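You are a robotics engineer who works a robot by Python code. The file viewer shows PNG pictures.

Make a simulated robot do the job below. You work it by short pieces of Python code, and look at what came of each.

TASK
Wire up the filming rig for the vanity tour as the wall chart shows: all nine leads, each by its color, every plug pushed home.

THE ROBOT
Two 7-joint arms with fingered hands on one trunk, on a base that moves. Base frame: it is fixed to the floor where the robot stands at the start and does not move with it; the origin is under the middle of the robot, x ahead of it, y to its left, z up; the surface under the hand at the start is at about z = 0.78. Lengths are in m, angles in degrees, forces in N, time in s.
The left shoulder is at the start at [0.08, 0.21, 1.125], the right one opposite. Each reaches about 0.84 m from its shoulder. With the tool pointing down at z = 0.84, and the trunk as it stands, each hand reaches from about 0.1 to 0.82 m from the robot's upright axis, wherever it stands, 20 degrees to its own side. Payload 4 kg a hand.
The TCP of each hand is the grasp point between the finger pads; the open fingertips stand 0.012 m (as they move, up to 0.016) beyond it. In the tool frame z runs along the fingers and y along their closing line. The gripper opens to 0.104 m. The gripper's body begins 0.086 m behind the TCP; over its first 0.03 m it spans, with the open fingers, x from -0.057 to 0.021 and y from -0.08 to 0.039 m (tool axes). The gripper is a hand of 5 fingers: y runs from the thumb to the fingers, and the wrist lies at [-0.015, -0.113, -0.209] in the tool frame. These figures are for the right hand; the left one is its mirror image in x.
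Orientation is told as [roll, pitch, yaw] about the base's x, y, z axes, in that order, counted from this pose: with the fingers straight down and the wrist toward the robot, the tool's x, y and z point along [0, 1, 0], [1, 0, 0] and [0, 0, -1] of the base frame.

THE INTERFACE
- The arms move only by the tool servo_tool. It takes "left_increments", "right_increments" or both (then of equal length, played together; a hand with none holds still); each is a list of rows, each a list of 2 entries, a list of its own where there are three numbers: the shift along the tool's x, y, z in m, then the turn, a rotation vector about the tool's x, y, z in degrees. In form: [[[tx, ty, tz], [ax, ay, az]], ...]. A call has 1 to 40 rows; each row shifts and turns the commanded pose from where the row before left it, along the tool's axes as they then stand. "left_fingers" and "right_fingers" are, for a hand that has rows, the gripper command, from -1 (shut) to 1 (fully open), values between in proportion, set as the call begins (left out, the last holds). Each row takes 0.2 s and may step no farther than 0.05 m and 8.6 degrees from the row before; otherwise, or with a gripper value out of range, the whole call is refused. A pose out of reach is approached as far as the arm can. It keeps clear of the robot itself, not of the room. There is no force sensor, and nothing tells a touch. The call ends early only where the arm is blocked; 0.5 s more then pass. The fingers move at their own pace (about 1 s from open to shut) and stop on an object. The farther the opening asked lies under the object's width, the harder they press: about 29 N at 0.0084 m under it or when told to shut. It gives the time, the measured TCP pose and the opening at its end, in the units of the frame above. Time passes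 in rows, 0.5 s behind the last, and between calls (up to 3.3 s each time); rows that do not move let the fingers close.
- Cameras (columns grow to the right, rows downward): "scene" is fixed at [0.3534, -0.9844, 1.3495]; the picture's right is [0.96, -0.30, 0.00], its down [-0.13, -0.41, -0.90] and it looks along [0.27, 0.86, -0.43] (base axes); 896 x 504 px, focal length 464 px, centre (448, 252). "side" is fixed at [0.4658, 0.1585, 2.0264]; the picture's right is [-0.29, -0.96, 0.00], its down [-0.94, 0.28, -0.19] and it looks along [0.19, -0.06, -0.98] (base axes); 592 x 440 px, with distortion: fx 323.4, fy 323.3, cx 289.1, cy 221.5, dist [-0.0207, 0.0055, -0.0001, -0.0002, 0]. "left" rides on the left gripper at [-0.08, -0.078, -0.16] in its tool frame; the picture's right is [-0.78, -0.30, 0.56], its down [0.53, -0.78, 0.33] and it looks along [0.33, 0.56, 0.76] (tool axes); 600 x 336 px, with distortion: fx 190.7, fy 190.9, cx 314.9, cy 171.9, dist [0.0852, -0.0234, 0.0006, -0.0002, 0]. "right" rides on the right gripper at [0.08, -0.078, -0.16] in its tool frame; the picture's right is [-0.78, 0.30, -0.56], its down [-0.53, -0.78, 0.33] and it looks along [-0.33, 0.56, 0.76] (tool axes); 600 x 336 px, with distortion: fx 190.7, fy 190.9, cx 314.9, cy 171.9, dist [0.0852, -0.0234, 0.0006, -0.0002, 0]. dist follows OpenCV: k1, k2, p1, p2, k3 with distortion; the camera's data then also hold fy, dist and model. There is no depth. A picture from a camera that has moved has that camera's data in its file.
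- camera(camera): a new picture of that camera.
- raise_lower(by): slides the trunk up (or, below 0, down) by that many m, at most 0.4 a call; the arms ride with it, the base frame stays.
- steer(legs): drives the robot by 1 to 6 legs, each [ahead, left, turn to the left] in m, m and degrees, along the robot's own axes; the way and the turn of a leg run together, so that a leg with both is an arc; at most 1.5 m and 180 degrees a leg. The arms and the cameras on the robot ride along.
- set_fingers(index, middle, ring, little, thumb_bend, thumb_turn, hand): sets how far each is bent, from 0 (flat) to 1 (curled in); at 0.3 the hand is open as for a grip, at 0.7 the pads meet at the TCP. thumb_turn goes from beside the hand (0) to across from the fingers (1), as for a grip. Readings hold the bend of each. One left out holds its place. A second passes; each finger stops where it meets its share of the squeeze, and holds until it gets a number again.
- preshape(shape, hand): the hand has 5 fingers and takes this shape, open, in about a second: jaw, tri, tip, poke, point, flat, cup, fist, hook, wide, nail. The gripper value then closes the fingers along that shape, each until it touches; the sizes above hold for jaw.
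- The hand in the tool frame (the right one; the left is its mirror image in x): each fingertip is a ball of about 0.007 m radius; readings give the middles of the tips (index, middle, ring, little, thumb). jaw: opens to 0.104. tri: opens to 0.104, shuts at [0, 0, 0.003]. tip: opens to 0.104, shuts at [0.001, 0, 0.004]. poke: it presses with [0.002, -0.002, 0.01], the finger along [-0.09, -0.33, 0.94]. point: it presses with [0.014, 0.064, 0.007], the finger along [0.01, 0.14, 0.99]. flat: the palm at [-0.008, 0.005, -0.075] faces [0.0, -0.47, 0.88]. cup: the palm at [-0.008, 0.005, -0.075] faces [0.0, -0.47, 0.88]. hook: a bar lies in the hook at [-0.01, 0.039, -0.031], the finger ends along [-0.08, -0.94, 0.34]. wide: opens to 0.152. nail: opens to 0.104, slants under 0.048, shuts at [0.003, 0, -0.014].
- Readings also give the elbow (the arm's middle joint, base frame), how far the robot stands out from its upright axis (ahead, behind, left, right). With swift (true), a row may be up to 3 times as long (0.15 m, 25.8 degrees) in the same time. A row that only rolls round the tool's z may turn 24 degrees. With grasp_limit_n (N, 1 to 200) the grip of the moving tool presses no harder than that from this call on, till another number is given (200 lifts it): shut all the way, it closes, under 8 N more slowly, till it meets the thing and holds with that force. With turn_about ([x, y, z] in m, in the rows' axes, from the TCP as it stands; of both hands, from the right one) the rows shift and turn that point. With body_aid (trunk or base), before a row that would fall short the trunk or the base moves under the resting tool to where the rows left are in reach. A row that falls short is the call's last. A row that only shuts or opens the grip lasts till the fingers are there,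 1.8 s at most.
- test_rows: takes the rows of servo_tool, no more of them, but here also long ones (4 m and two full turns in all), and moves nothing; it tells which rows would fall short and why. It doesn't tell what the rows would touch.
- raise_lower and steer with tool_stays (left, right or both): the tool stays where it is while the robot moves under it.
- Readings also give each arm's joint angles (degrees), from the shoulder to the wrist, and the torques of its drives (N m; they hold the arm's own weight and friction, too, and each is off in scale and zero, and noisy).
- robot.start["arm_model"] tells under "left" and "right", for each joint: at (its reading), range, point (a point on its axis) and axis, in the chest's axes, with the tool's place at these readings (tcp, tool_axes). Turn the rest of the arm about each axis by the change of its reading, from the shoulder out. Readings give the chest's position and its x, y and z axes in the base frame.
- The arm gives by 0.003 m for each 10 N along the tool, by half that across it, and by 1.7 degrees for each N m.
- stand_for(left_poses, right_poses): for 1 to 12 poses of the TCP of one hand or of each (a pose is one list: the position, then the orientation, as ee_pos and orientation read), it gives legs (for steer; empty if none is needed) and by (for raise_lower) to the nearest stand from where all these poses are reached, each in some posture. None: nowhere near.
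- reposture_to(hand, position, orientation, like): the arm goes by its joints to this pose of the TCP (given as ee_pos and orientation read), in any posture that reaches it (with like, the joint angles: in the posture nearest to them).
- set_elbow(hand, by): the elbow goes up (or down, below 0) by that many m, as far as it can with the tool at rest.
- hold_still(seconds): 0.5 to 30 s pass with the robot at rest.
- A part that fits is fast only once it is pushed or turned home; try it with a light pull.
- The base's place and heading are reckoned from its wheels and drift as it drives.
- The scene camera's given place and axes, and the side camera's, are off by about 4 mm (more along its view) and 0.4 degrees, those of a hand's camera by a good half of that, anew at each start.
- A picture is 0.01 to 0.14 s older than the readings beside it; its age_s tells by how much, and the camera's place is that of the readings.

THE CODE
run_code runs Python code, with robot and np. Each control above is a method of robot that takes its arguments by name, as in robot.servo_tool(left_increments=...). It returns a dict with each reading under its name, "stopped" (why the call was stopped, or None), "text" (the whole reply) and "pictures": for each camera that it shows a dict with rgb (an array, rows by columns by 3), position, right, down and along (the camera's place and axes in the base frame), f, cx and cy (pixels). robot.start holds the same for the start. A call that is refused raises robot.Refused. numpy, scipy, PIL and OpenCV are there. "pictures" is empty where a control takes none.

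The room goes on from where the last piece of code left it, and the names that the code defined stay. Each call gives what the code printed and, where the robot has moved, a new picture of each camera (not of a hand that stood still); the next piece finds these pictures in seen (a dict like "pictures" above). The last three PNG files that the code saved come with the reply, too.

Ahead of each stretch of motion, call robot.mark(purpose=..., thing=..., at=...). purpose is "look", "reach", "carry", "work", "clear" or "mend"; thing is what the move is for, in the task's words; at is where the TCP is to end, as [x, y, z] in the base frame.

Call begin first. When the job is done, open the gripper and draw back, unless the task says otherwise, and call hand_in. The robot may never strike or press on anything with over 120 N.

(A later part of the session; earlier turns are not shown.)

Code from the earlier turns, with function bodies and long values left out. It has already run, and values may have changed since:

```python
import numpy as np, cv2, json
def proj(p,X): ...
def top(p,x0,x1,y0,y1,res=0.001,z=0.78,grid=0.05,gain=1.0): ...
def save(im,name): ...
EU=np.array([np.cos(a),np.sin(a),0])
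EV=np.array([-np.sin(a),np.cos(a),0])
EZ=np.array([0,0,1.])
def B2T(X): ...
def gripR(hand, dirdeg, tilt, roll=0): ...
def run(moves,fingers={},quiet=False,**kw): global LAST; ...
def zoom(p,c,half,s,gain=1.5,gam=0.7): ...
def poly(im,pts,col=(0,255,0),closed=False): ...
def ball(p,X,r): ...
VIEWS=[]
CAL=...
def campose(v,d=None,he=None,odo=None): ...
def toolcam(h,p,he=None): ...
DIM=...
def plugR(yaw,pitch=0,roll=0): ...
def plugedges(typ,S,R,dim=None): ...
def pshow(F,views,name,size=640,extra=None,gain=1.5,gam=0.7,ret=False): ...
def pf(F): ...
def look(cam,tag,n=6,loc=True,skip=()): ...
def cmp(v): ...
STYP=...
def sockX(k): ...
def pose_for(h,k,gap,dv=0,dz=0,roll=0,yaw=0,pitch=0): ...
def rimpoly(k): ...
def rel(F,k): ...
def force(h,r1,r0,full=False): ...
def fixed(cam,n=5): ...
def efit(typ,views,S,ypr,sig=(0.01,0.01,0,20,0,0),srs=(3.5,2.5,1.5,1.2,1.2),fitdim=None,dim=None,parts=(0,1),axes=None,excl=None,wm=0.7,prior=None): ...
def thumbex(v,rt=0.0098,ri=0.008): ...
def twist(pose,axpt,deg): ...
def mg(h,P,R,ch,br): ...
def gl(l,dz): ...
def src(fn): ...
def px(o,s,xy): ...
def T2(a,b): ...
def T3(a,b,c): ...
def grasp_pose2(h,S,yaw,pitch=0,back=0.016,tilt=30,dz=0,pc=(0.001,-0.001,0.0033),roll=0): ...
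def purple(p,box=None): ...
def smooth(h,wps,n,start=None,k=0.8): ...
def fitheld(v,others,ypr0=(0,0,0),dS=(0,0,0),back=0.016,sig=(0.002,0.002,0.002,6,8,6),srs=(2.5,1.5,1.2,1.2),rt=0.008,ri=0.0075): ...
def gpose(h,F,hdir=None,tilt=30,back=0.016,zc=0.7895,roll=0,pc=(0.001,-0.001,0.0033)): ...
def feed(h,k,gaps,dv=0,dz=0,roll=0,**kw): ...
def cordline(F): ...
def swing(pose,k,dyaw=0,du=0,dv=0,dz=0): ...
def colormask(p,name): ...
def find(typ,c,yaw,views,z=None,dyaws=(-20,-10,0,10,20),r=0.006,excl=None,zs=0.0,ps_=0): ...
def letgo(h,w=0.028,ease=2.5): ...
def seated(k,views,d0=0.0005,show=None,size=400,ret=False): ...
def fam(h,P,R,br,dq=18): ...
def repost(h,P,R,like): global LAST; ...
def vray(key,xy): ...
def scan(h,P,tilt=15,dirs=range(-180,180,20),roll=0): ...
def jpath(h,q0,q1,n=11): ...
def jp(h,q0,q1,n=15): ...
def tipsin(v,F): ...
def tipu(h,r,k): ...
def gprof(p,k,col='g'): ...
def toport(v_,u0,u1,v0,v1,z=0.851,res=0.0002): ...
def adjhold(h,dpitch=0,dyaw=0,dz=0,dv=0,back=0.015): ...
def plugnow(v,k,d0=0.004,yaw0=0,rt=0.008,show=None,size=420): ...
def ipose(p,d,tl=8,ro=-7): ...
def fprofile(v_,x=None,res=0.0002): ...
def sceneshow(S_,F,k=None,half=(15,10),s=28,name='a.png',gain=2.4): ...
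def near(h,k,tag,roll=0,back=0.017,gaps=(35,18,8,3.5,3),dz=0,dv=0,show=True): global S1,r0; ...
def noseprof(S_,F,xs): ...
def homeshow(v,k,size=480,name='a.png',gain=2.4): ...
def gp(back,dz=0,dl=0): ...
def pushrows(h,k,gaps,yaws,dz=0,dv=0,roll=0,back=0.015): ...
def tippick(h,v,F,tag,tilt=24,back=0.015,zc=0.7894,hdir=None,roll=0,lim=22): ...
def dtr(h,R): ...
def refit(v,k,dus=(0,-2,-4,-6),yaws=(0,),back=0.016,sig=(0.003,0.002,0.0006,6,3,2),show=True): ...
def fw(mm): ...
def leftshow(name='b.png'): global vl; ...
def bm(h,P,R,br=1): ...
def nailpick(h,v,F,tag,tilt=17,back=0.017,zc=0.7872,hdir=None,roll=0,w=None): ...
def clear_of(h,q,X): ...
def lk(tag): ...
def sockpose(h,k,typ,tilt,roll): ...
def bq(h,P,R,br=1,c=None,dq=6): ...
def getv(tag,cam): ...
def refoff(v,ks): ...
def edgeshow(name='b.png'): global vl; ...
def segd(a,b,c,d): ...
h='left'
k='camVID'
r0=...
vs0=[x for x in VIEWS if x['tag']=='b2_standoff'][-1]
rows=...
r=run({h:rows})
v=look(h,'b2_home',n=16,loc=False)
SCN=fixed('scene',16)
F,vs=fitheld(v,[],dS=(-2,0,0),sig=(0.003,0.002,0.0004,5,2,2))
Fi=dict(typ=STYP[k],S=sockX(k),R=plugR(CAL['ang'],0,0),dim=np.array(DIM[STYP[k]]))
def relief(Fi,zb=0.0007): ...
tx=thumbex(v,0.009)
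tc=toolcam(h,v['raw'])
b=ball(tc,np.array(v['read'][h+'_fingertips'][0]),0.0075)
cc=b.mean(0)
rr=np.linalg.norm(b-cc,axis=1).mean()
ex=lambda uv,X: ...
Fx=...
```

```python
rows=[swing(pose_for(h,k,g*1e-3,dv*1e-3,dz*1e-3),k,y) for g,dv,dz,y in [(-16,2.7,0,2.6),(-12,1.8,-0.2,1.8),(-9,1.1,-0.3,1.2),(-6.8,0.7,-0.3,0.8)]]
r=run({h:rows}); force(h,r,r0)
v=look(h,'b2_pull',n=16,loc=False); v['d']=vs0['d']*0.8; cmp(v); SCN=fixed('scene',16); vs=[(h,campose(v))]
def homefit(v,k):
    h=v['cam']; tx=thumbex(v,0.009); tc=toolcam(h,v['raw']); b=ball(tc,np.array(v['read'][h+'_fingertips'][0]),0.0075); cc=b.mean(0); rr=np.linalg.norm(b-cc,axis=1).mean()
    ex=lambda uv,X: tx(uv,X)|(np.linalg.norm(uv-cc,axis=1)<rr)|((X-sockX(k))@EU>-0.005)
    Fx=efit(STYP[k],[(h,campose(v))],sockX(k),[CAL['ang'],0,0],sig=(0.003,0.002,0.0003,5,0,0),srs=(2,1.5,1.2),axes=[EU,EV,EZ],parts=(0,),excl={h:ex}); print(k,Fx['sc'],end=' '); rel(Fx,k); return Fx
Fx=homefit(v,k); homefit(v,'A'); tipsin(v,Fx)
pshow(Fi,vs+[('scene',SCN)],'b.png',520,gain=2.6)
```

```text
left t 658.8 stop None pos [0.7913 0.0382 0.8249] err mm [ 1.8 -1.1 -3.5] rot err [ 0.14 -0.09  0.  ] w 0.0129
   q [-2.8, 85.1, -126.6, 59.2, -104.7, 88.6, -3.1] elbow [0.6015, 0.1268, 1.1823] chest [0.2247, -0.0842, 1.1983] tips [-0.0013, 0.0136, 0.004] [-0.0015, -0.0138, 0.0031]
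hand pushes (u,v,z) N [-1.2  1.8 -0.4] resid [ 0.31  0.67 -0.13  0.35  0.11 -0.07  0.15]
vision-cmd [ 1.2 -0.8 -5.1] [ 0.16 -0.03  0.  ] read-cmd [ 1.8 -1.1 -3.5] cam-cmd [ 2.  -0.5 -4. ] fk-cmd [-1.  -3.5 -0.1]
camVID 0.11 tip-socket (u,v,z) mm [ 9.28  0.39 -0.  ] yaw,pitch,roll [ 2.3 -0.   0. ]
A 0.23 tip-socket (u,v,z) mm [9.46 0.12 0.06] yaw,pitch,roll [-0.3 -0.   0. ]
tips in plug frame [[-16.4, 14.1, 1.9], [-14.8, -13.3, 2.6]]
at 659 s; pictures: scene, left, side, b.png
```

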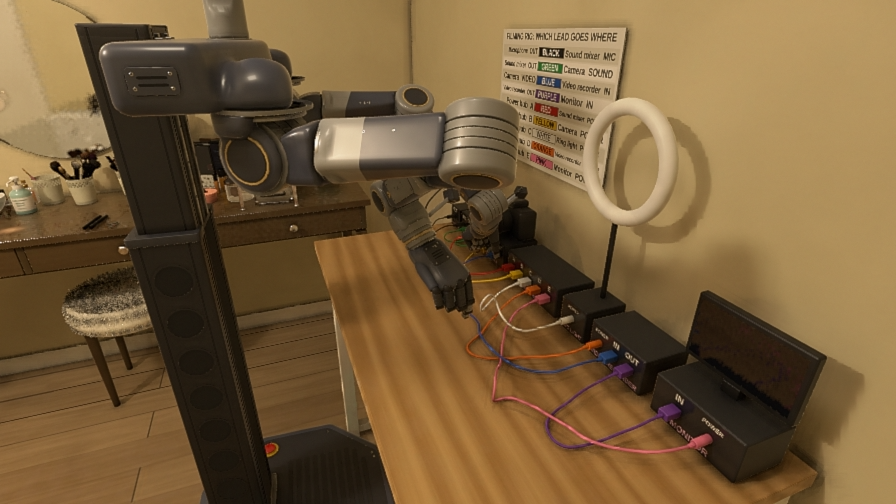

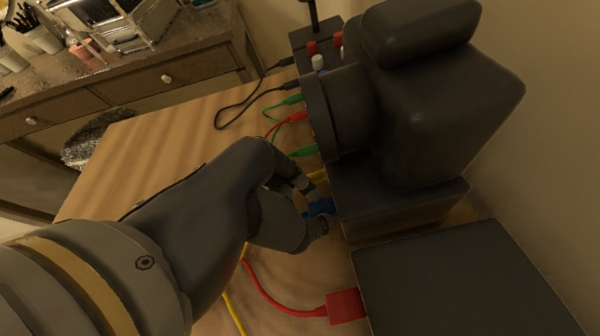

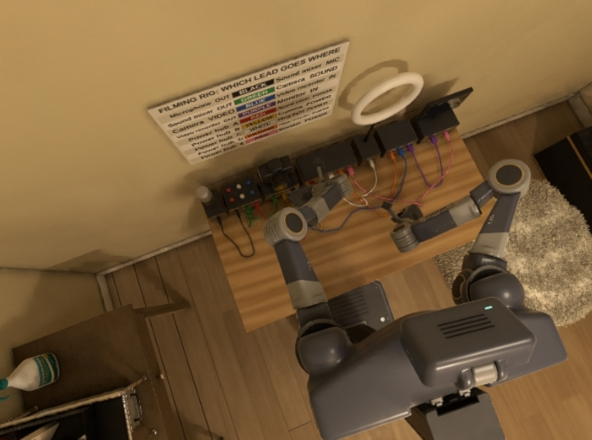

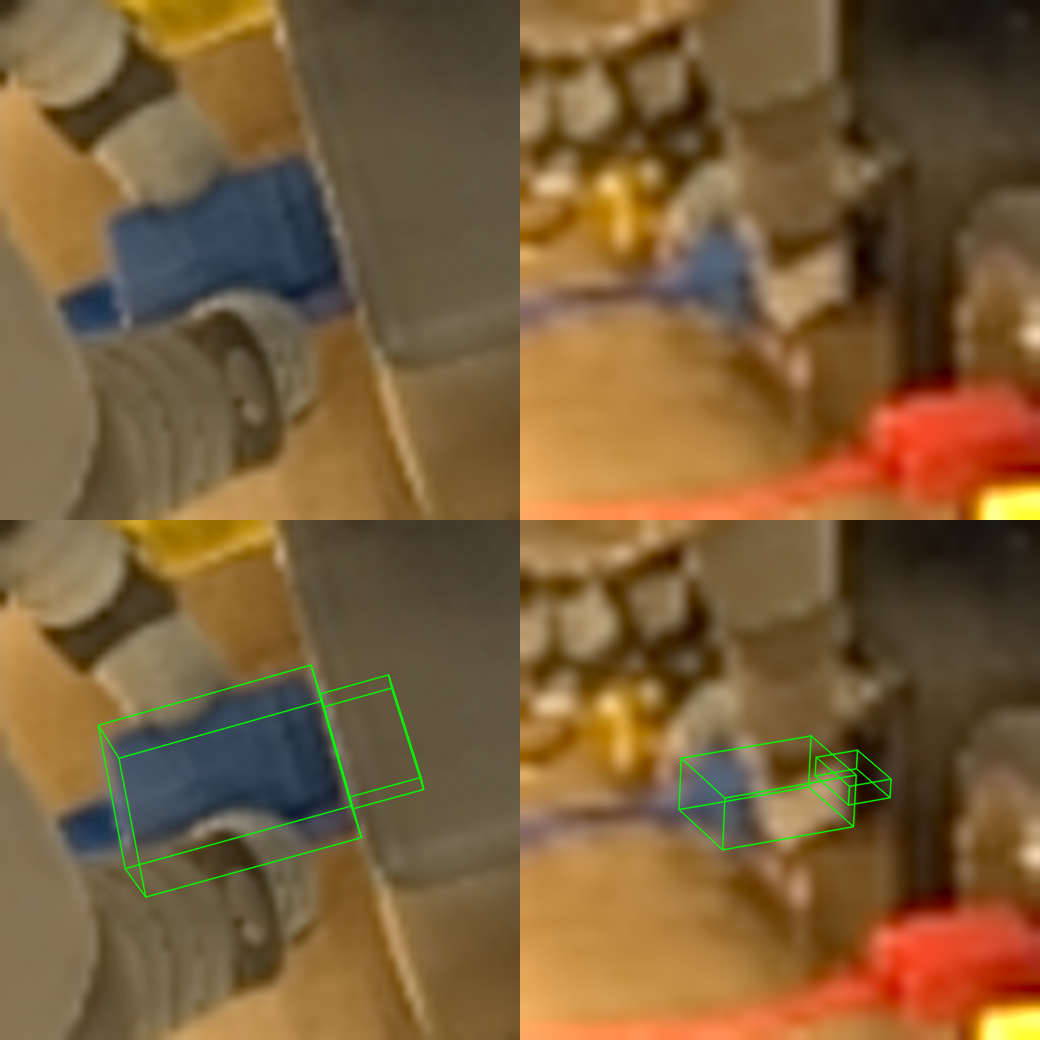

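```python
Pn,Rn=swing(pose_for(h,k,-0.0095,0.0010,-0.0002),k,0.8)
PARKL=(np.array([0.60,0.16,0.90]),gripR('left',5,15))
robot.mark(purpose='clear',thing='blue plug in camera VIDEO',at=[float(x) for x in PARKL[0]])
run({h:[(Pn,Rn)]},quiet=True)
run({h:[(Pn,Rn)]*2},{h:fw(24.5)},quiet=True)
r=run({h:smooth(h,[(Pn+EZ*0.022-EU*0.006,Rn),(Pn+EZ*0.038-EU*0.045,Rn)],4)})
v=look(h,'b2_rel',n=16); cmp(v)
SCN=fixed('scene',12); SID=fixed('side')
p=campose(v)
save(top(p,0.72,0.86,-0.11,0.17,0.00022,z=0.8238,gain=2.2),'a.png')
save(np.hstack([seated(kk,[(h,p)],size=300) for kk in ('camSND','camPOW','camVID','A')]),'b.png')
```

```text
left t 662.4 stop None pos [0.7465 0.0381 0.8644] err mm [-0.8  1.7 -2.1] rot err [ 0.14 -0.09  0.1 ] w 0.0238
   q [0.7, 91.5, -124.6, 74.2, -102.4, 93.8, 4.3] elbow [0.6027, 0.1491, 1.219] chest [0.2248, -0.0831, 1.1976] tips [0.0004, 0.0196, 0.0039] [-0.0002, -0.0205, 0.0036]
no labels
vision-cmd [-0.5  1.8 -3.1] [ 0.17 -0.01  0.14] read-cmd [-0.8  1.7 -2.1] cam-cmd [-0.5  1.8 -3.1] fk-cmd [-2.  -0.8 -0.4]
camSND shoulder gap mm -1.5 +- 0.6 sc 0.21 tip-socket (u,v,z) mm [15.45  0.97  0.58] yaw,pitch,roll [-1.  -1.2  0. ]
camPOW shoulder gap mm -1.0 +- 0.6 sc 0.55 tip-socket (u,v,z) mm [9.98 0.44 0.03] yaw,pitch,roll [ 1.2 -2.6 -0. ]
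camVID shoulder gap mm 1.0 +- 0.3 sc 0.3 tip-socket (u,v,z) mm [8.03 1.46 0.46] yaw,pitch,roll [ 1.3 -1.6  0. ]
A shoulder gap mm 2.0 +- 0.4 sc 0.32 tip-socket (u,v,z) mm [6.97 0.93 0.02] yaw,pitch,roll [-0.3 -4.5  0. ]
at 662 s; pictures: scene, left, side, a.png, b.png
```

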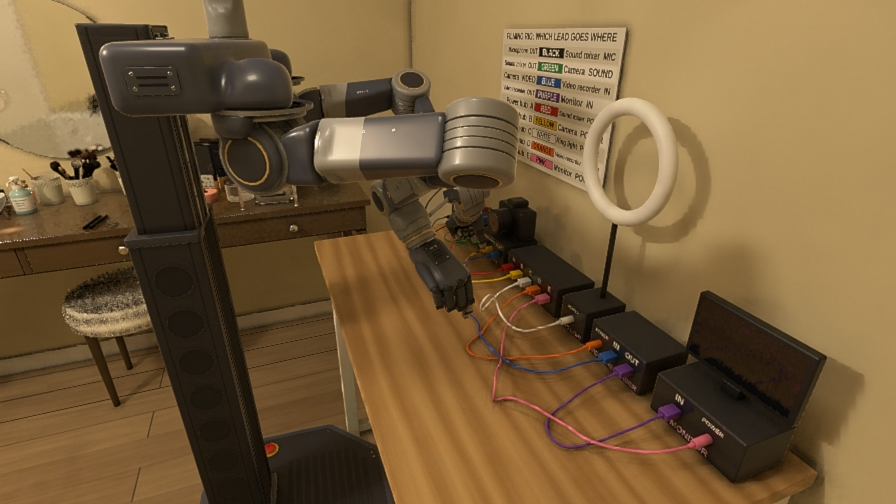

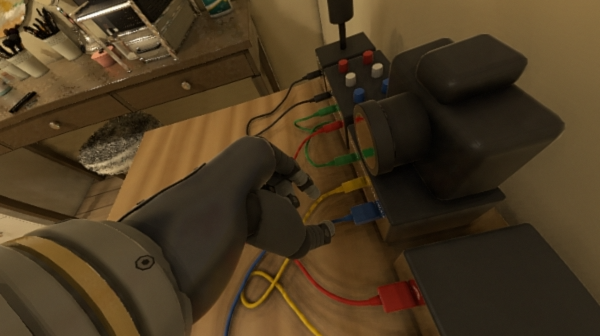

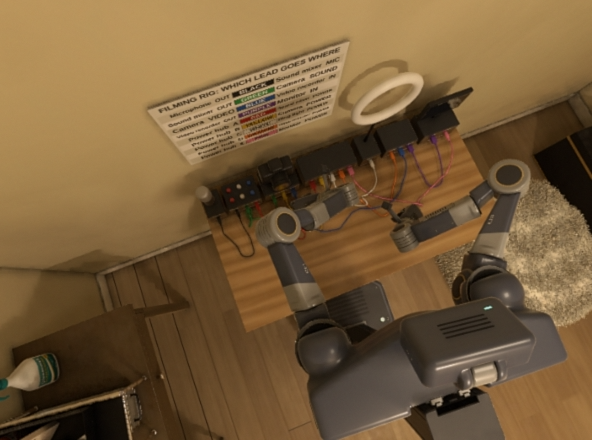

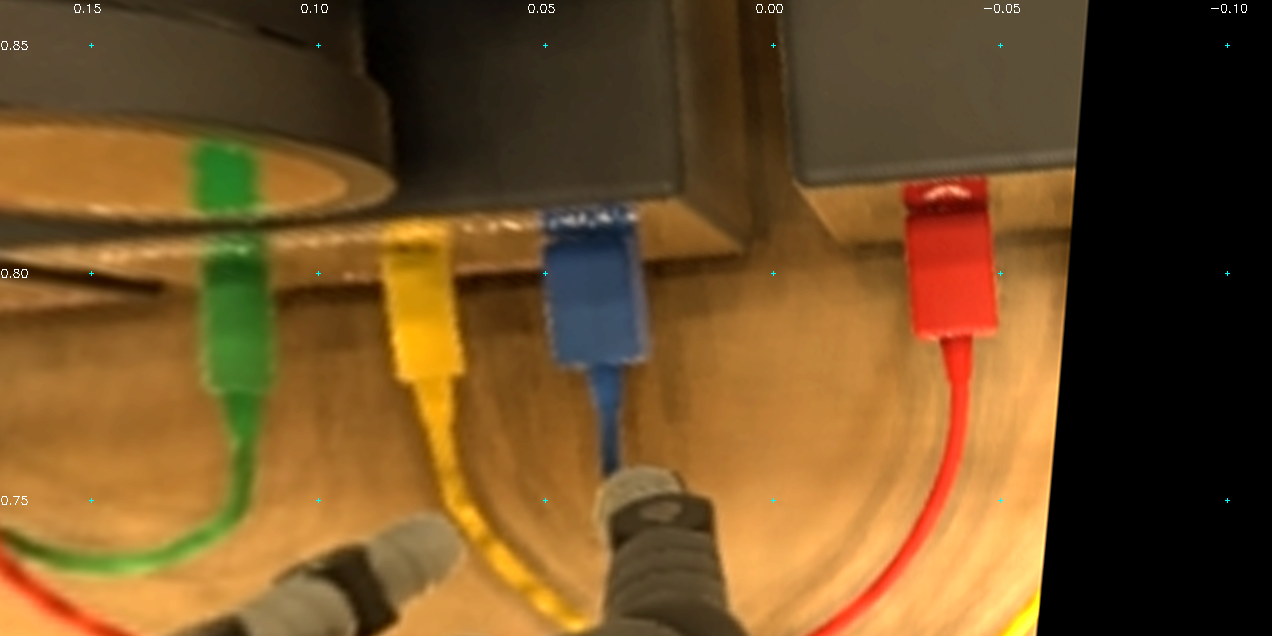

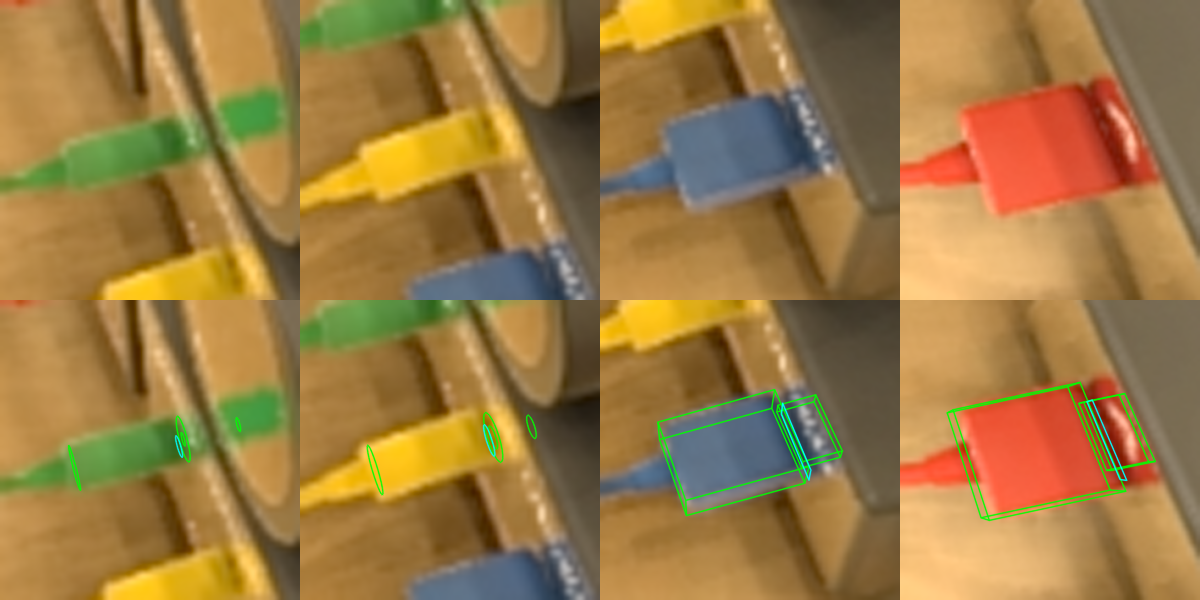

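```python
def depthfit(p,cam,k,sv=0.002):
    ex=lambda uv,X: ((X-sockX(k))@EU>-0.006)
    Fx=efit(STYP[k],[(cam,p)],sockX(k),[CAL['ang'],0,0],sig=(0.003,sv,0.0003,4,0,0),srs=(2,1.5,1.2),axes=[EU,EV,EZ],parts=(0,),excl={cam:ex})
    d=B2T(Fx['S']-sockX(k))*1e3; print('%-7s %-5s gap %.1f +- %.1f  v %.1f yaw %.1f sc %.2f'%(k,cam,-d[0],Fx['sd'][0]*1e3,d[1],Fx['ypr'][0]-CAL['ang'],Fx['sc'])); return Fx
print(DIM)
v['d']=vs0['d']*0.6; p=campose(v)
for kk in ('mic','mixMIC','mixOUT','mixPOW','camSND','camPOW','camVID','A'): depthfit(p,'left',kk)
for kk in ('camVID','A','B','C','D','E','ring','recPOW','recIN','recOUT','monIN','monPOW'): depthfit(SCN,'scene',kk,0.0005)
def ideal(k): return dict(typ=STYP[k],S=sockX(k),R=plugR(CAL['ang'],0,0),dim=np.array(DIM[STYP[k]]))
save(np.vstack([np.hstack([pshow(ideal(kk),[('scene',SCN)],None,240,gain=2.0,ret=True) for kk in ks]) for ks in (('camVID','A','B','C','D','E'),('ring','recPOW','recIN','recOUT','monIN','monPOW'))]),'a.png')
save(np.hstack([pshow(ideal(kk),[('left',p)],None,240,gain=2.4,ret=True) for kk in ('mic','mixMIC','mixOUT','mixPOW','camVID','A')]),'b.png')
```

```text
{'usb': [0.028, 0.0188, 0.0112, 0.009, 0.012, 0.0042], 'dc': [0.028, 0.0118, 0.0118, 0.009, 0.0055, 0.0055], 'hdmi': [0.028, 0.0191, 0.011, 0.009, 0.0141, 0.004], 'j35': [0.028, 0.0118, 0.0118, 0.014, 0.0035, 0.0035], 'j63': [0.028, 0.0118, 0.0118, 0.03, 0.00635, 0.00635]}
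mic     left  gap 0.8 +- 1.4  v 0.2 yaw 1.0 sc 0.09
mixMIC  left  gap 0.5 +- 1.2  v 0.4 yaw 0.4 sc 0.09
mixOUT  left  gap 0.5 +- 1.3  v 0.7 yaw 0.8 sc 0.10
mixPOW  left  gap 1.1 +- 1.8  v 0.7 yaw -0.4 sc 0.27
camSND  left  gap -0.2 +- 1.6  v 1.1 yaw -1.2 sc 0.26
camPOW  left  gap 0.9 +- 0.8  v -0.2 yaw -0.0 sc 0.56
camVID  left  gap 1.6 +- 0.3  v 1.1 yaw 0.9 sc 0.29
A       left  gap 1.2 +- 0.2  v 0.7 yaw -0.3 sc 0.34
camVID  scene gap 0.8 +- 1.4  v 0.1 yaw -1.0 sc 0.33
A       scene gap 0.2 +- 1.1  v 0.1 yaw -1.2 sc 0.26
B       scene gap 0.2 +- 1.0  v 0.0 yaw -0.9 sc 0.49
C       scene gap 0.4 +- 1.0  v 0.0 yaw -0.7 sc 0.33
D       scene gap 0.6 +- 0.9  v 0.1 yaw 0.0 sc 0.22
E       scene gap 1.5 +- 0.9  v -0.1 yaw 1.6 sc 0.31
ring    scene gap 0.6 +- 1.7  v -0.0 yaw 0.8 sc 0.41
recPOW  scene gap 0.2 +- 1.4  v 0.1 yaw -2.1 sc 0.35
recIN   scene gap 0.5 +- 0.7  v 0.1 yaw -1.3 sc 0.31
recOUT  scene gap 0.4 +- 0.7  v 0.1 yaw 0.7 sc 0.30
monIN   scene gap 1.4 +- 0.7  v 0.0 yaw -0.1 sc 0.37
monPOW  scene gap 0.7 +- 1.2  v 0.1 yaw -1.4 sc 0.53
at 662 s; pictures: a.png, b.png
```

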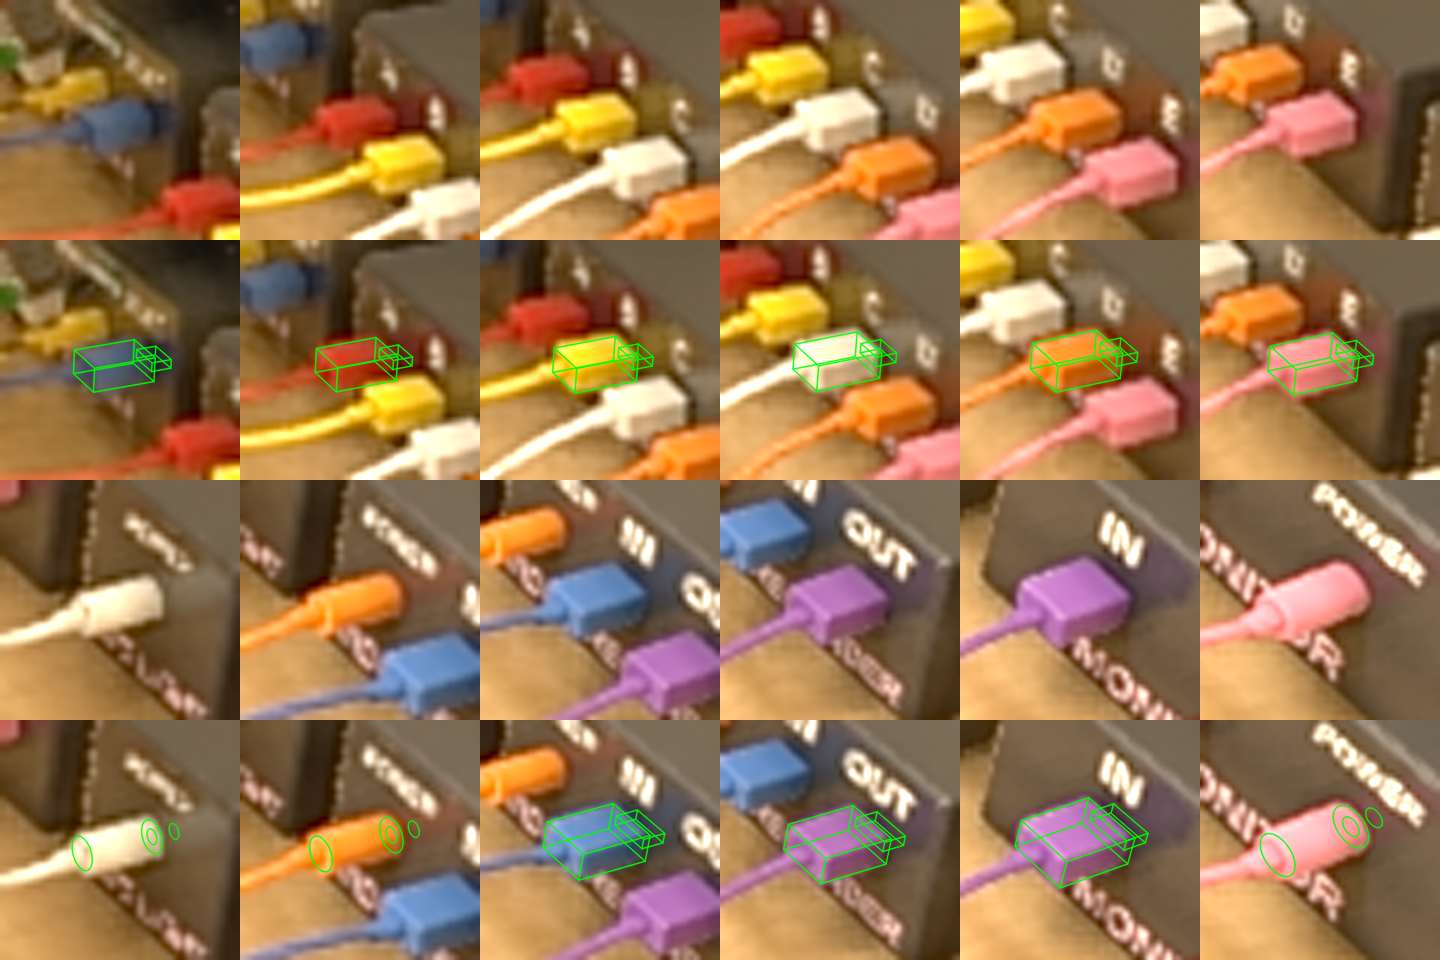

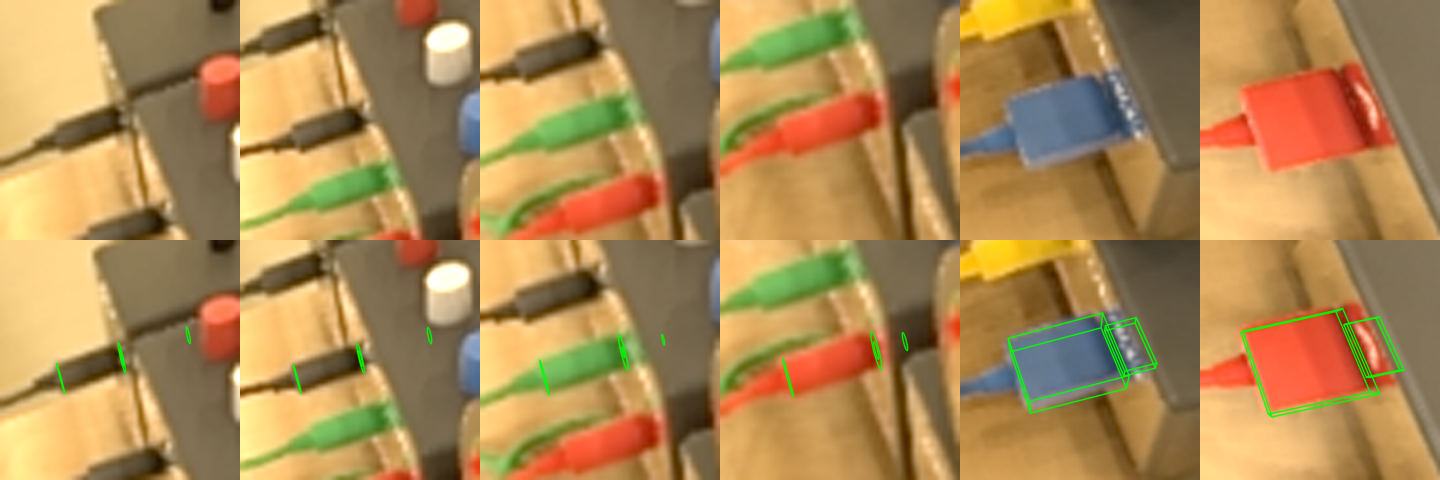

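```python
p0=campose(vs0)
for kk in ('mic','mixMIC','mixOUT','mixPOW','camSND','camPOW','A'): depthfit(p0,'left',kk)
v=look('left','b2_rel2',n=32,loc=False); v['d']=vs0['d']*0.6; p=campose(v)
ims=[]
for kk in ('camPOW','camVID','A'):
    c=proj(p,np.array([sockX(kk)-EU*0.008]))[0]; im,f,o=zoom(p,c,(24,24),10,2.6,0.7); ims.append(im[:470,:470])
vr=look('right','parkR',n=24); cmp(vr); pr=campose(vr)
for kk in ('D','E','ring','recPOW','recIN','recOUT','monIN','monPOW'):
    try: depthfit(pr,'right',kk,0.001)
    except Exception as e: print(kk,e)
save(np.hstack(ims),'a.png')
save(np.hstack([pshow(ideal(kk),[('right',pr)],None,240,gain=2.0,ret=True) for kk in ('E','ring','recPOW','recIN','recOUT','monIN')]),'b.png')
```

```text
mic     left  gap 0.0 +- 1.1  v -0.7 yaw 1.3 sc 0.08
mixMIC  left  gap -0.3 +- 1.0  v -0.6 yaw 1.3 sc 0.08
mixOUT  left  gap -0.4 +- 1.1  v -0.2 yaw 1.7 sc 0.08
mixPOW  left  gap 0.1 +- 0.9  v -0.0 yaw 2.0 sc 0.24
camSND  left  gap -0.4 +- 1.5  v 1.6 yaw 1.8 sc 0.23
camPOW  left  gap 0.2 +- 0.6  v -0.7 yaw 1.4 sc 0.45
A       left  gap 0.3 +- 0.2  v -0.0 yaw -0.3 sc 0.33
loc right parkR ['E', 'ring', 'recPOW', 'recIN', 'recOUT', 'monIN', 'monPOW'] rms 0.07 d [0.2 0.2 0.9] [ 0.02 -0.04 -0.06] sd [0.45 0.35 0.45]
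vision-cmd [ 0.6  0.6 -0.8] [-0.05  0.18 -0.16] read-cmd [ 1.2  0.2 -1.6] cam-cmd [ 0.4  0.4 -1.7] fk-cmd [-1.4 -0.4  0. ]
D       right gap 0.7 +- 0.3  v -1.2 yaw -1.6 sc 0.43
E       right gap 1.9 +- 0.4  v -0.0 yaw 1.1 sc 0.52
ring    right gap 0.9 +- 1.0  v 0.2 yaw -0.9 sc 0.61
recPOW  right gap 0.4 +- 1.2  v -0.2 yaw -0.5 sc 0.25
recIN   right gap 0.0 +- 0.5  v -0.3 yaw 0.4 sc 0.19
recOUT  right gap 0.0 +- 0.6  v -0.7 yaw 3.4 sc 0.17
monIN   right gap 0.7 +- 0.7  v -0.2 yaw 1.5 sc 0.23
monPOW  right gap -0.2 +- 2.0  v 0.0 yaw -1.7 sc 0.24
at 662 s; pictures: a.png, b.png
```

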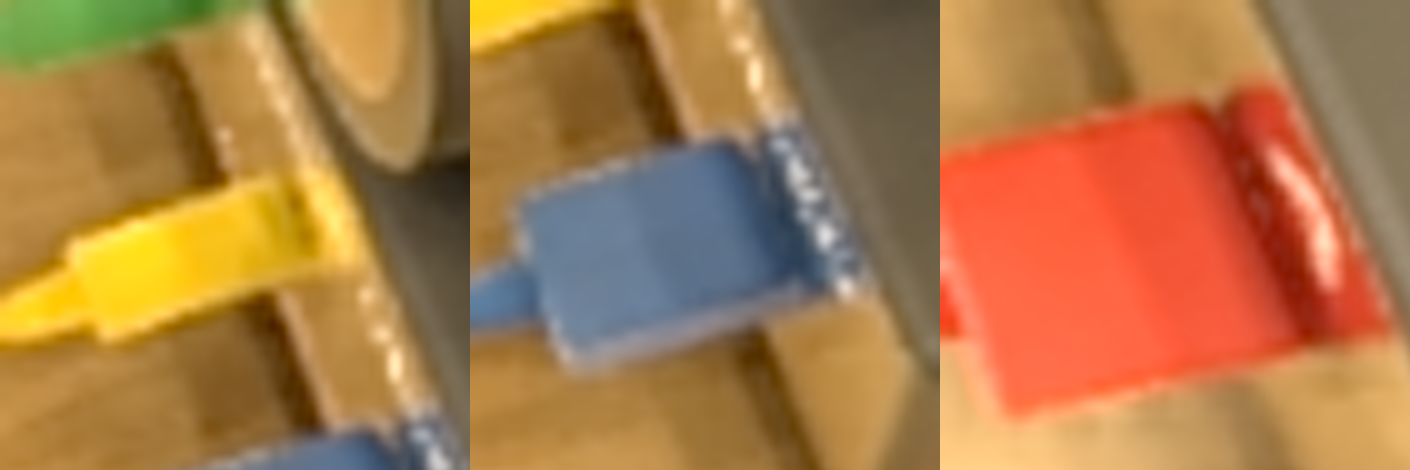

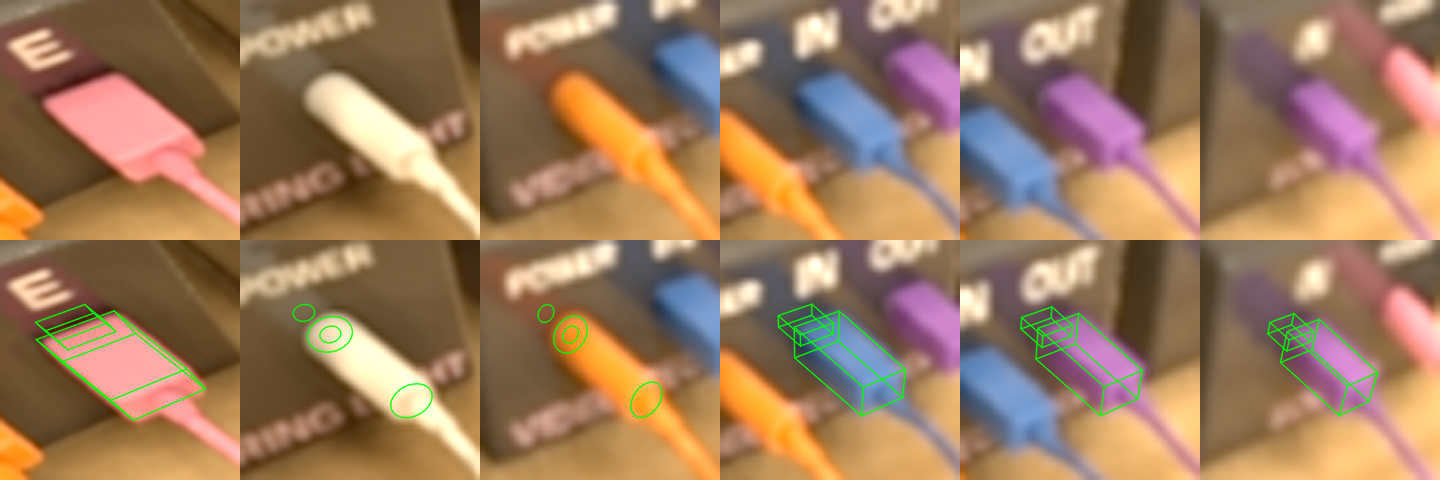

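```python
def vis(p,kk,mg=25):
    X=np.array([sockX(kk),sockX(kk)-EU*0.03]); 
    if ((X-p['position'])@p['along']).min()<0.05: return False
    uv=proj(p,X); H_,W_=p['f32'].shape[:2]
    return (uv[:,0]>mg).all() and (uv[:,0]<W_-mg).all() and (uv[:,1]>mg).all() and (uv[:,1]<H_-mg).all()
sel=[]
for i,x in list(enumerate(VIEWS))[-95:]:
    if x['cam'] not in ('left','right'): continue
    try: p_=campose(x)
    except Exception as e: continue
    dist=np.linalg.norm(sockX('E')-p_['position'])
    if vis(p_,'E') and dist<0.3: sel.append((i,x['tag'],x['cam'],round(dist,2)))
print(sel)
```

```text
[(138, 'pE30', 'right', np.float64(0.2)), (139, 'pE3', 'right', np.float64(0.2)), (140, 'pEin', 'right', np.float64(0.2)), (141, 'pEin2', 'right', np.float64(0.2)), (142, 'pEpull', 'right', np.float64(0.2)), (143, 'pEaway', 'right', np.float64(0.25)), (146, 'wC30', 'right', np.float64(0.25)), (147, 'wC3', 'right', np.float64(0.24)), (148, 'wCin', 'right', np.float64(0.24)), (149, 'wCin2', 'right', np.float64(0.24)), (150, 'wCpull', 'right', np.float64(0.24)), (151, 'wCaway', 'right', np.float64(0.29)), (154, 'wds', 'right', np.float64(0.17)), (161, 'wdaway', 'right', np.float64(0.23)), (173, 'b1_mouth', 'right', np.float64(0.23)), (174, 'b1_in', 'right', np.float64(0.23)), (175, 'b1_mouth2', 'right', np.float64(0.23)), (176, 'b1_in2', 'right', np.float64(0.23)), (177, 'b1_in3', 'right', np.float64(0.23)), (178, 'b1_home', 'right', np.float64(0.23)), (179, 'b1_home2', 'right', np.float64(0.23)), (180, 'b1_pull', 'right', np.float64(0.23)), (191, 'b2_rel', 'left', np.float64(0.28)), (192, 'b2_rel2', 'left', np.float64(0.28))]
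at 662 s; pictures: none, as the robot has not moved
```

```python
ims=[]
for i in (141,142,143,146,147,150,151,154,161,173,180):
    x=VIEWS[i]; p_=campose(x); print('--',x['tag'],np.round(B2T(p_['position']),3))
    for kk in ('B','C','D','E'):
        if vis(p_,kk,15) and not (kk=='C' and i<151) and not (kk=='E' and i<143):
            try: depthfit(p_,'right',kk,0.001)
            except Exception as e: print(e)
for i in (142,143,150,151,154,161):
    x=VIEWS[i]; ims.append(pshow(ideal('E'),[('right',campose(x))],None,260,gain=1.8,ret=True))
save(np.hstack(ims),'a.png')
ims=[]
for i in (147,150,154):
    p_=campose(VIEWS[i]); ims.append(top(p_,0.785,0.845,-0.23,-0.05,0.00015,z=0.8239,gain=1.6))
save(np.vstack(ims),'b.png')
```

```text
-- pEin2 [ 0.831 -0.181  1.002]
D       right gap -0.2 +- 0.4  v 0.1 yaw 1.0 sc 0.25
-- pEpull [ 0.818 -0.178  1.001]
D       right gap 0.2 +- 0.4  v 0.6 yaw 1.2 sc 0.23
-- pEaway [ 0.769 -0.165  1.042]
B       right gap 1.5 +- 0.2  v 0.0 yaw 0.2 sc 0.34
D       right gap 1.6 +- 0.2  v -0.2 yaw 0.6 sc 0.26
E       right gap 1.8 +- 0.3  v 0.1 yaw -0.1 sc 0.27
-- wC30 [ 0.765 -0.101  1.   ]
B       right gap 0.2 +- 0.2  v 0.6 yaw 0.7 sc 0.48
D       right gap 0.3 +- 0.3  v -0.3 yaw 0.3 sc 0.22
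E       right gap 0.6 +- 0.4  v -0.5 yaw -2.3 sc 0.28
-- wC3 [ 0.795 -0.102  1.002]
B       right gap 0.4 +- 0.2  v 0.7 yaw 0.2 sc 0.30
D       right gap 1.2 +- 0.3  v -0.5 yaw 0.5 sc 0.17
E       right gap 0.4 +- 0.4  v -0.3 yaw -2.1 sc 0.18
-- wCpull [ 0.807 -0.102  1.002]
B       right gap -0.0 +- 0.3  v 0.1 yaw 0.1 sc 0.33
D       right gap 2.5 +- 0.4  v -0.6 yaw 2.8 sc 0.26
E       right gap 0.0 +- 0.7  v -0.3 yaw -1.0 sc 0.22
-- wCaway [ 0.742 -0.088  1.047]
B       right gap 0.1 +- 0.3  v 0.4 yaw 0.3 sc 0.32
C       right gap 0.3 +- 0.3  v 0.5 yaw 0.6 sc 0.37
D       right gap 0.3 +- 0.4  v -0.7 yaw 0.3 sc 0.14
E       right gap 1.0 +- 0.6  v -0.3 yaw -0.9 sc 0.21
-- wds [ 0.776 -0.284  0.987]
B       right gap 0.7 +- 0.7  v -0.0 yaw 0.1 sc 0.31
E       right gap 1.5 +- 0.1  v 0.4 yaw 0.1 sc 0.51
-- wdaway [ 0.762 -0.274  1.039]
E       right gap 1.8 +- 0.2  v 0.2 yaw -0.4 sc 0.45
-- b1_mouth [ 0.792 -0.404  1.004]
E       right gap 0.1 +- 2.9  v -0.0 yaw -0.0 sc 0.77
-- b1_pull [ 0.806 -0.403  1.003]
E       right gap -0.0 +- 3.0  v 0.0 yaw 0.0 sc nan
at 662 s; pictures: a.png, b.png
```

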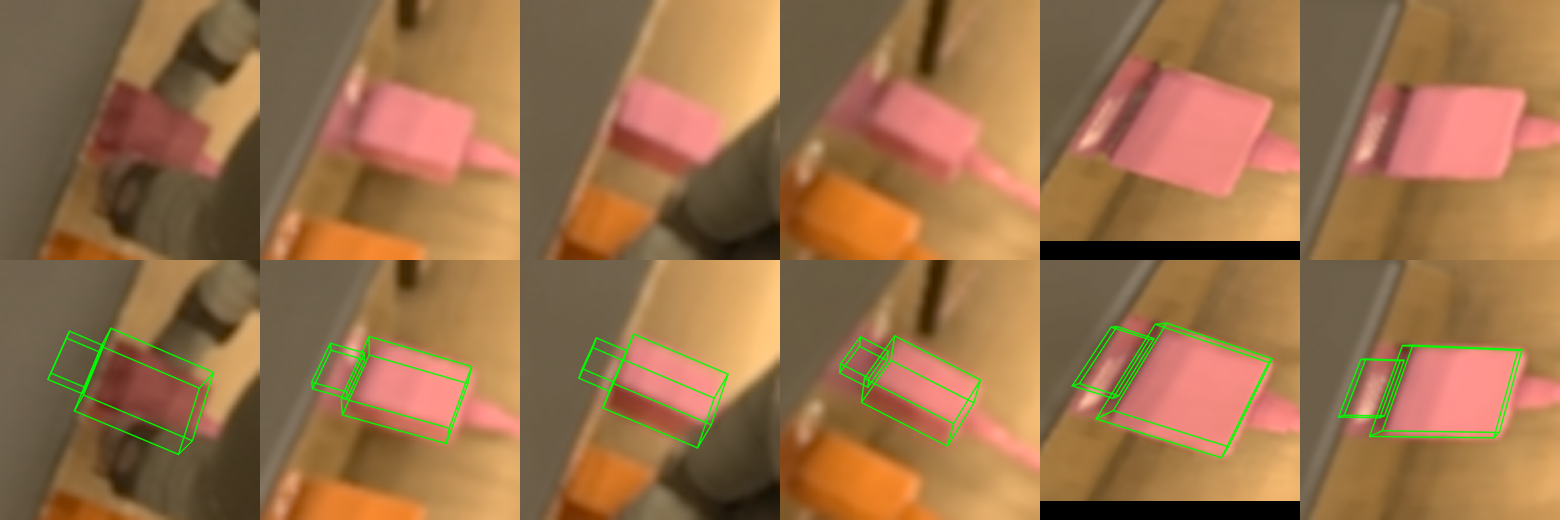

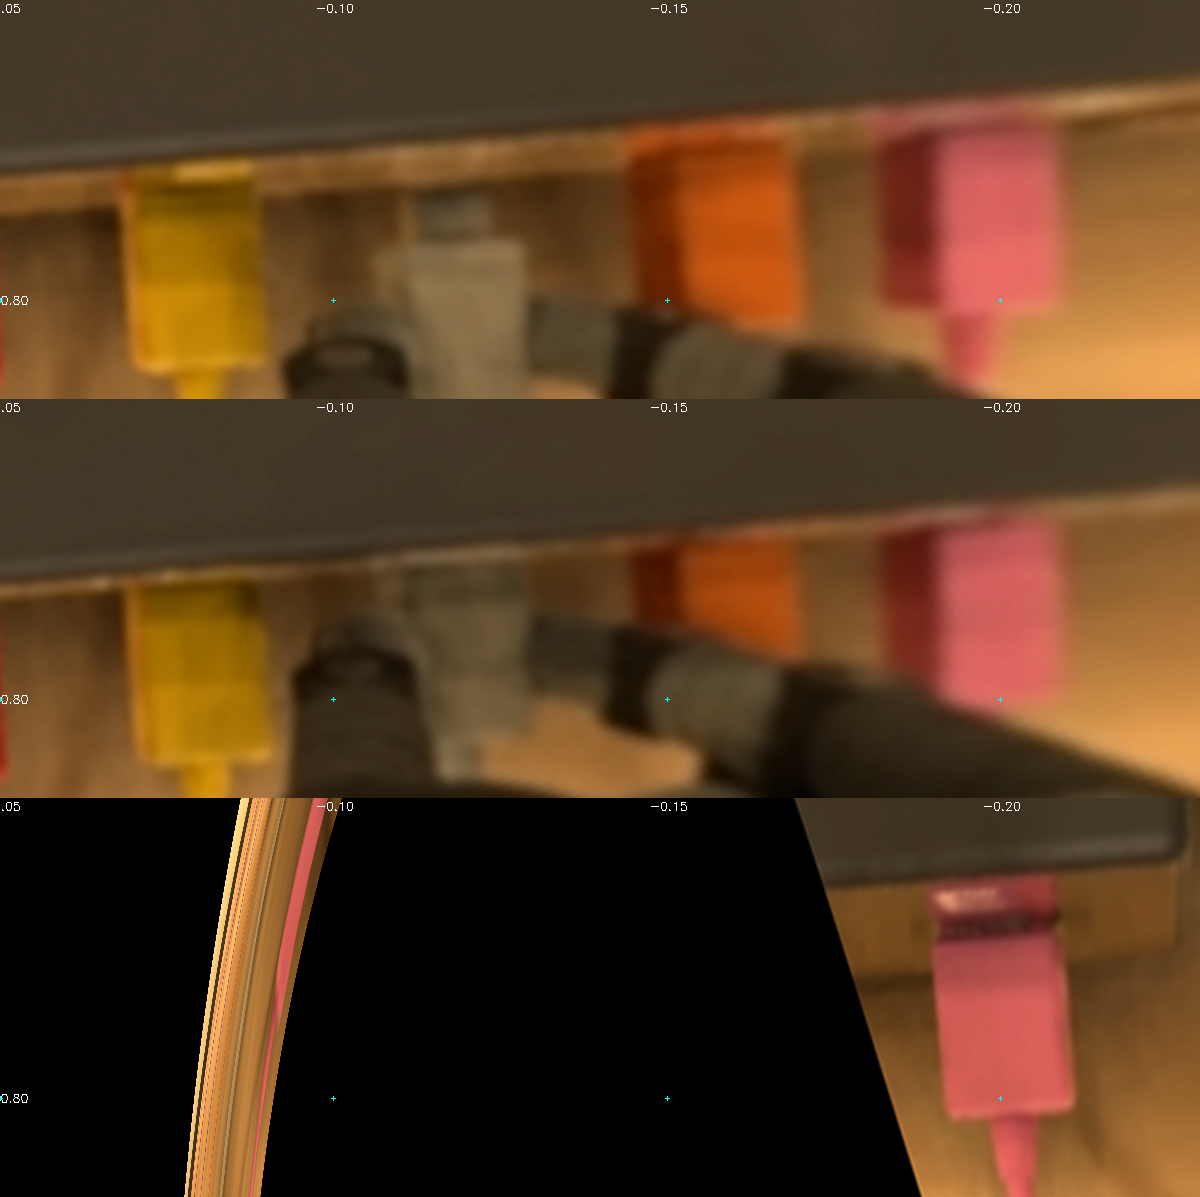

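```python
def rect(p_,kk,u0=-0.036,u1=0.012,hv=0.016,res=0.0001,z=0.8239):
    us=np.arange(u1,u0,-res); vs_=np.arange(hv,-hv,-res); X=sockX(kk)[None,None]+us[:,None,None]*EU+vs_[None,:,None]*EV; X[...,2]=z
    uv=proj(p_,X.reshape(-1,3)).reshape(len(us),len(vs_),2).astype(np.float32)
    im=cv2.remap(np.ascontiguousarray(p_['f32']),uv[...,0],uv[...,1],cv2.INTER_CUBIC); g=200/np.percentile(im,97)
    im=np.clip(im*g,0,255).astype(np.uint8); im=np.ascontiguousarray(im)
    for uu in (0,-0.028):
        y=int(round((u1-uu)/res)); cv2.line(im,(0,y),(30,y),(0,255,255),1); cv2.line(im,(len(vs_)-30,y),(len(vs_),y),(0,255,255),1)
    return im
L=[(vs0,'A'),(VIEWS[192],'A'),(VIEWS[192],'camVID'),(VIEWS[146],'B'),(VIEWS[143],'D'),(VIEWS[143],'E'),(VIEWS[154],'E'),(VIEWS[161],'E')]
ims=[rect(campose(x),kk) for x,kk in L]
save(np.vstack([np.hstack(ims[:4]),np.hstack(ims[4:])]),'a.png')
for x,kk in L: print(x['tag'],kk,np.round(x['d'][:3]*1e3,1),list(x['obs'].keys()),np.round(B2T(campose(x)['position']-sockX(kk)),3))
```

```text
b2_standoff A [-0.9 -0.2 -1.4] ['camPOW', 'camVID', 'A'] [-0.049 -0.001  0.183]
b2_rel2 A [-0.5 -0.1 -0.8] [] [-0.042  0.005  0.221]
b2_rel2 camVID [-0.5 -0.1 -0.8] [] [-0.042 -0.075  0.221]
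wC30 B [-0.1  0.6 -0. ] ['A'] [-0.044  0.04   0.182]
pEaway D [0. 0. 0.] [] [-0.04   0.056  0.224]
pEaway E [0. 0. 0.] [] [-0.04   0.096  0.224]
wds E [0. 0. 0.] [] [-0.034 -0.023  0.168]
wdaway E [0. 0. 0.] [] [-0.047 -0.013  0.221]
at 662 s; pictures: a.png
```

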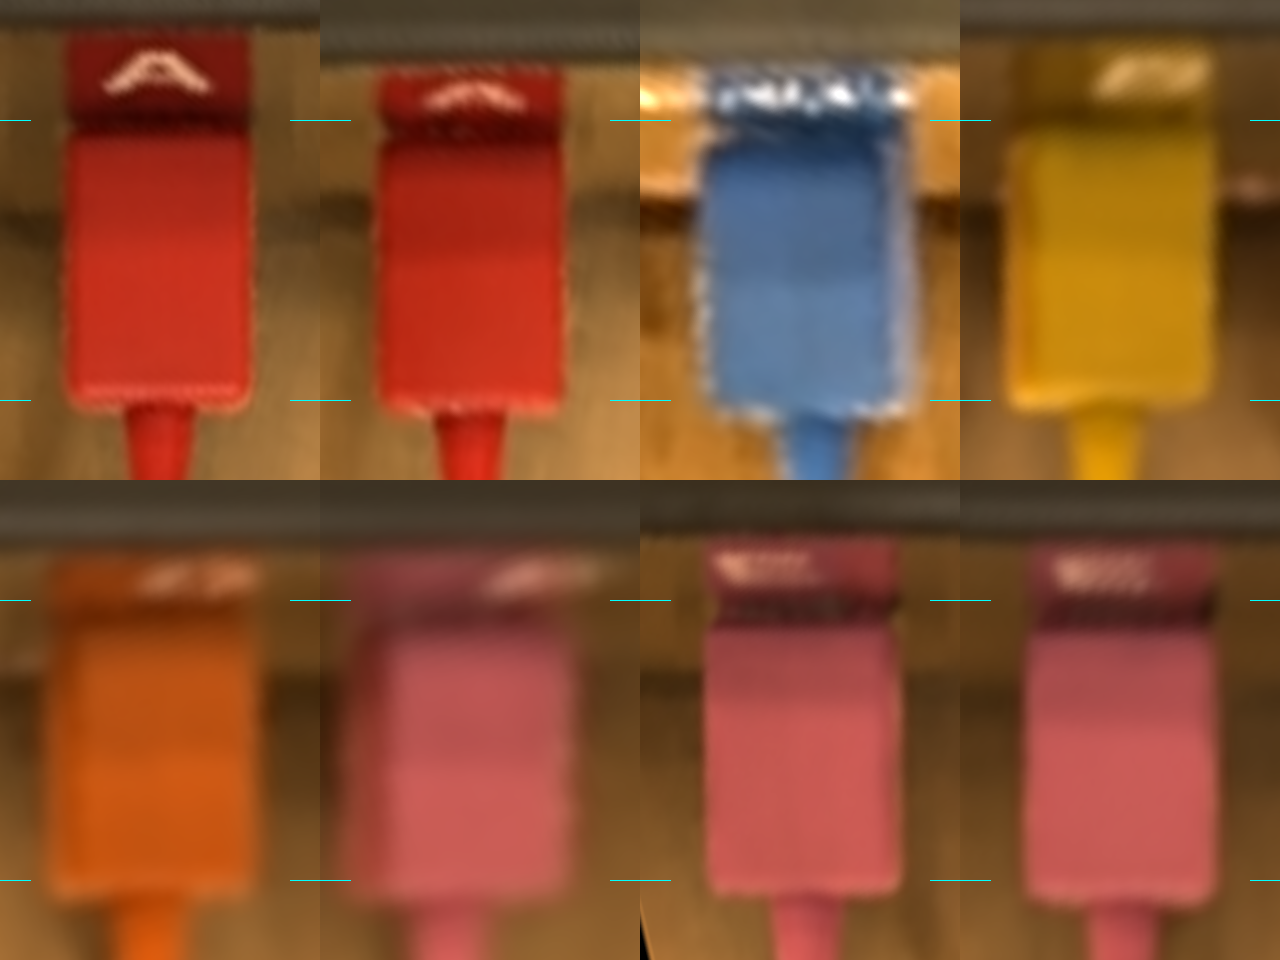

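```python
SCN=fixed('scene',32)
out=[]
for kk in ('B','C','D','E','recIN','recOUT','monIN'):
    vs_=[('scene',SCN)]+([('right',pr)] if kk not in ('B','C') else [])
    Fx=efit(STYP[kk],vs_,sockX(kk),[CAL['ang'],0,0],sig=(0.003,0.0004,0.001,4,4,0),srs=(2,1.5,1.2),axes=[EU,EV,EZ],parts=(0,)); print(kk,Fx['sc'],np.round(Fx['sd'][0]*1e3,1),end=' '); rel(Fx,kk)
for i in (143,146,147,151,154,161):
    x=VIEWS[i]; Fx=efit('usb',[('right',campose(x))],sockX('E'),[CAL['ang'],0,0],sig=(0.003,0.001,0.0005,4,4,0),srs=(2,1.5,1.2),axes=[EU,EV,EZ],parts=(0,)); print(x['tag'],Fx['sc'],end=' '); rel(Fx,'E')
ims=[]
for kk in ('D','E'):
    c=proj(pr,np.array([sockX(kk)-EU*0.012]))[0]; im,f,o=zoom(pr,c,(34,34),9,1.8,0.7); im=np.ascontiguousarray(im[:600,:600]); im2=im.copy()
    Fi=ideal(kk)
    for e in plugedges(Fi['typ'],Fi['S'],Fi['R'],Fi['dim']): poly(im2,f(proj(pr,e)))
    pad=np.zeros((1200,600,3),np.uint8); pad[:im.shape[0],:im.shape[1]]=im; pad[600:600+im.shape[0],:im.shape[1]]=im2; ims.append(pad)
save(np.hstack(ims),'a.png')
```

```text
B 0.45 0.8 tip-socket (u,v,z) mm [ 9.09 -0.19  0.43] yaw,pitch,roll [-1.4  0.1  0. ]
C 0.3 0.8 tip-socket (u,v,z) mm [ 8.74 -0.11  0.74] yaw,pitch,roll [-1.1  0.9  0. ]
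D 0.28 0.4 tip-socket (u,v,z) mm [ 8.12 -0.81  1.58] yaw,pitch,roll [-0.3  2.2  0. ]
E 0.4 0.3 tip-socket (u,v,z) mm [7.94 0.59 1.72] yaw,pitch,roll [2.1 4.1 0. ]
recIN 0.25 0.3 tip-socket (u,v,z) mm [ 8.52 -0.1   1.08] yaw,pitch,roll [-0.5  1.   0. ]
recOUT 0.25 0.3 tip-socket (u,v,z) mm [8.23 0.34 1.05] yaw,pitch,roll [ 2.2  0.3 -0. ]
monIN 0.31 0.3 tip-socket (u,v,z) mm [8.18 0.   1.35] yaw,pitch,roll [-0.1  1.8  0. ]
pEaway 0.39 tip-socket (u,v,z) mm [ 9.78 -0.12 -0.14] yaw,pitch,roll [-1.  -1.7  0. ]
wC30 0.3 tip-socket (u,v,z) mm [ 8.11 -0.62  0.41] yaw,pitch,roll [-0.8  1.7  0. ]
wC3 0.34 tip-socket (u,v,z) mm [ 8.56 -0.83  0.11] yaw,pitch,roll [-2.9 -0.2  0. ]
wCaway 0.22 tip-socket (u,v,z) mm [ 7.78 -0.45  0.29] yaw,pitch,roll [-0.   1.3  0. ]
wds 0.46 tip-socket (u,v,z) mm [ 7.73  0.79 -0.6 ] yaw,pitch,roll [ 1.7 -6.2  0. ]
wdaway 0.43 tip-socket (u,v,z) mm [ 9.88 -0.23 -0.38] yaw,pitch,roll [-1.  -3.9  0. ]
at 662 s; pictures: a.png
```

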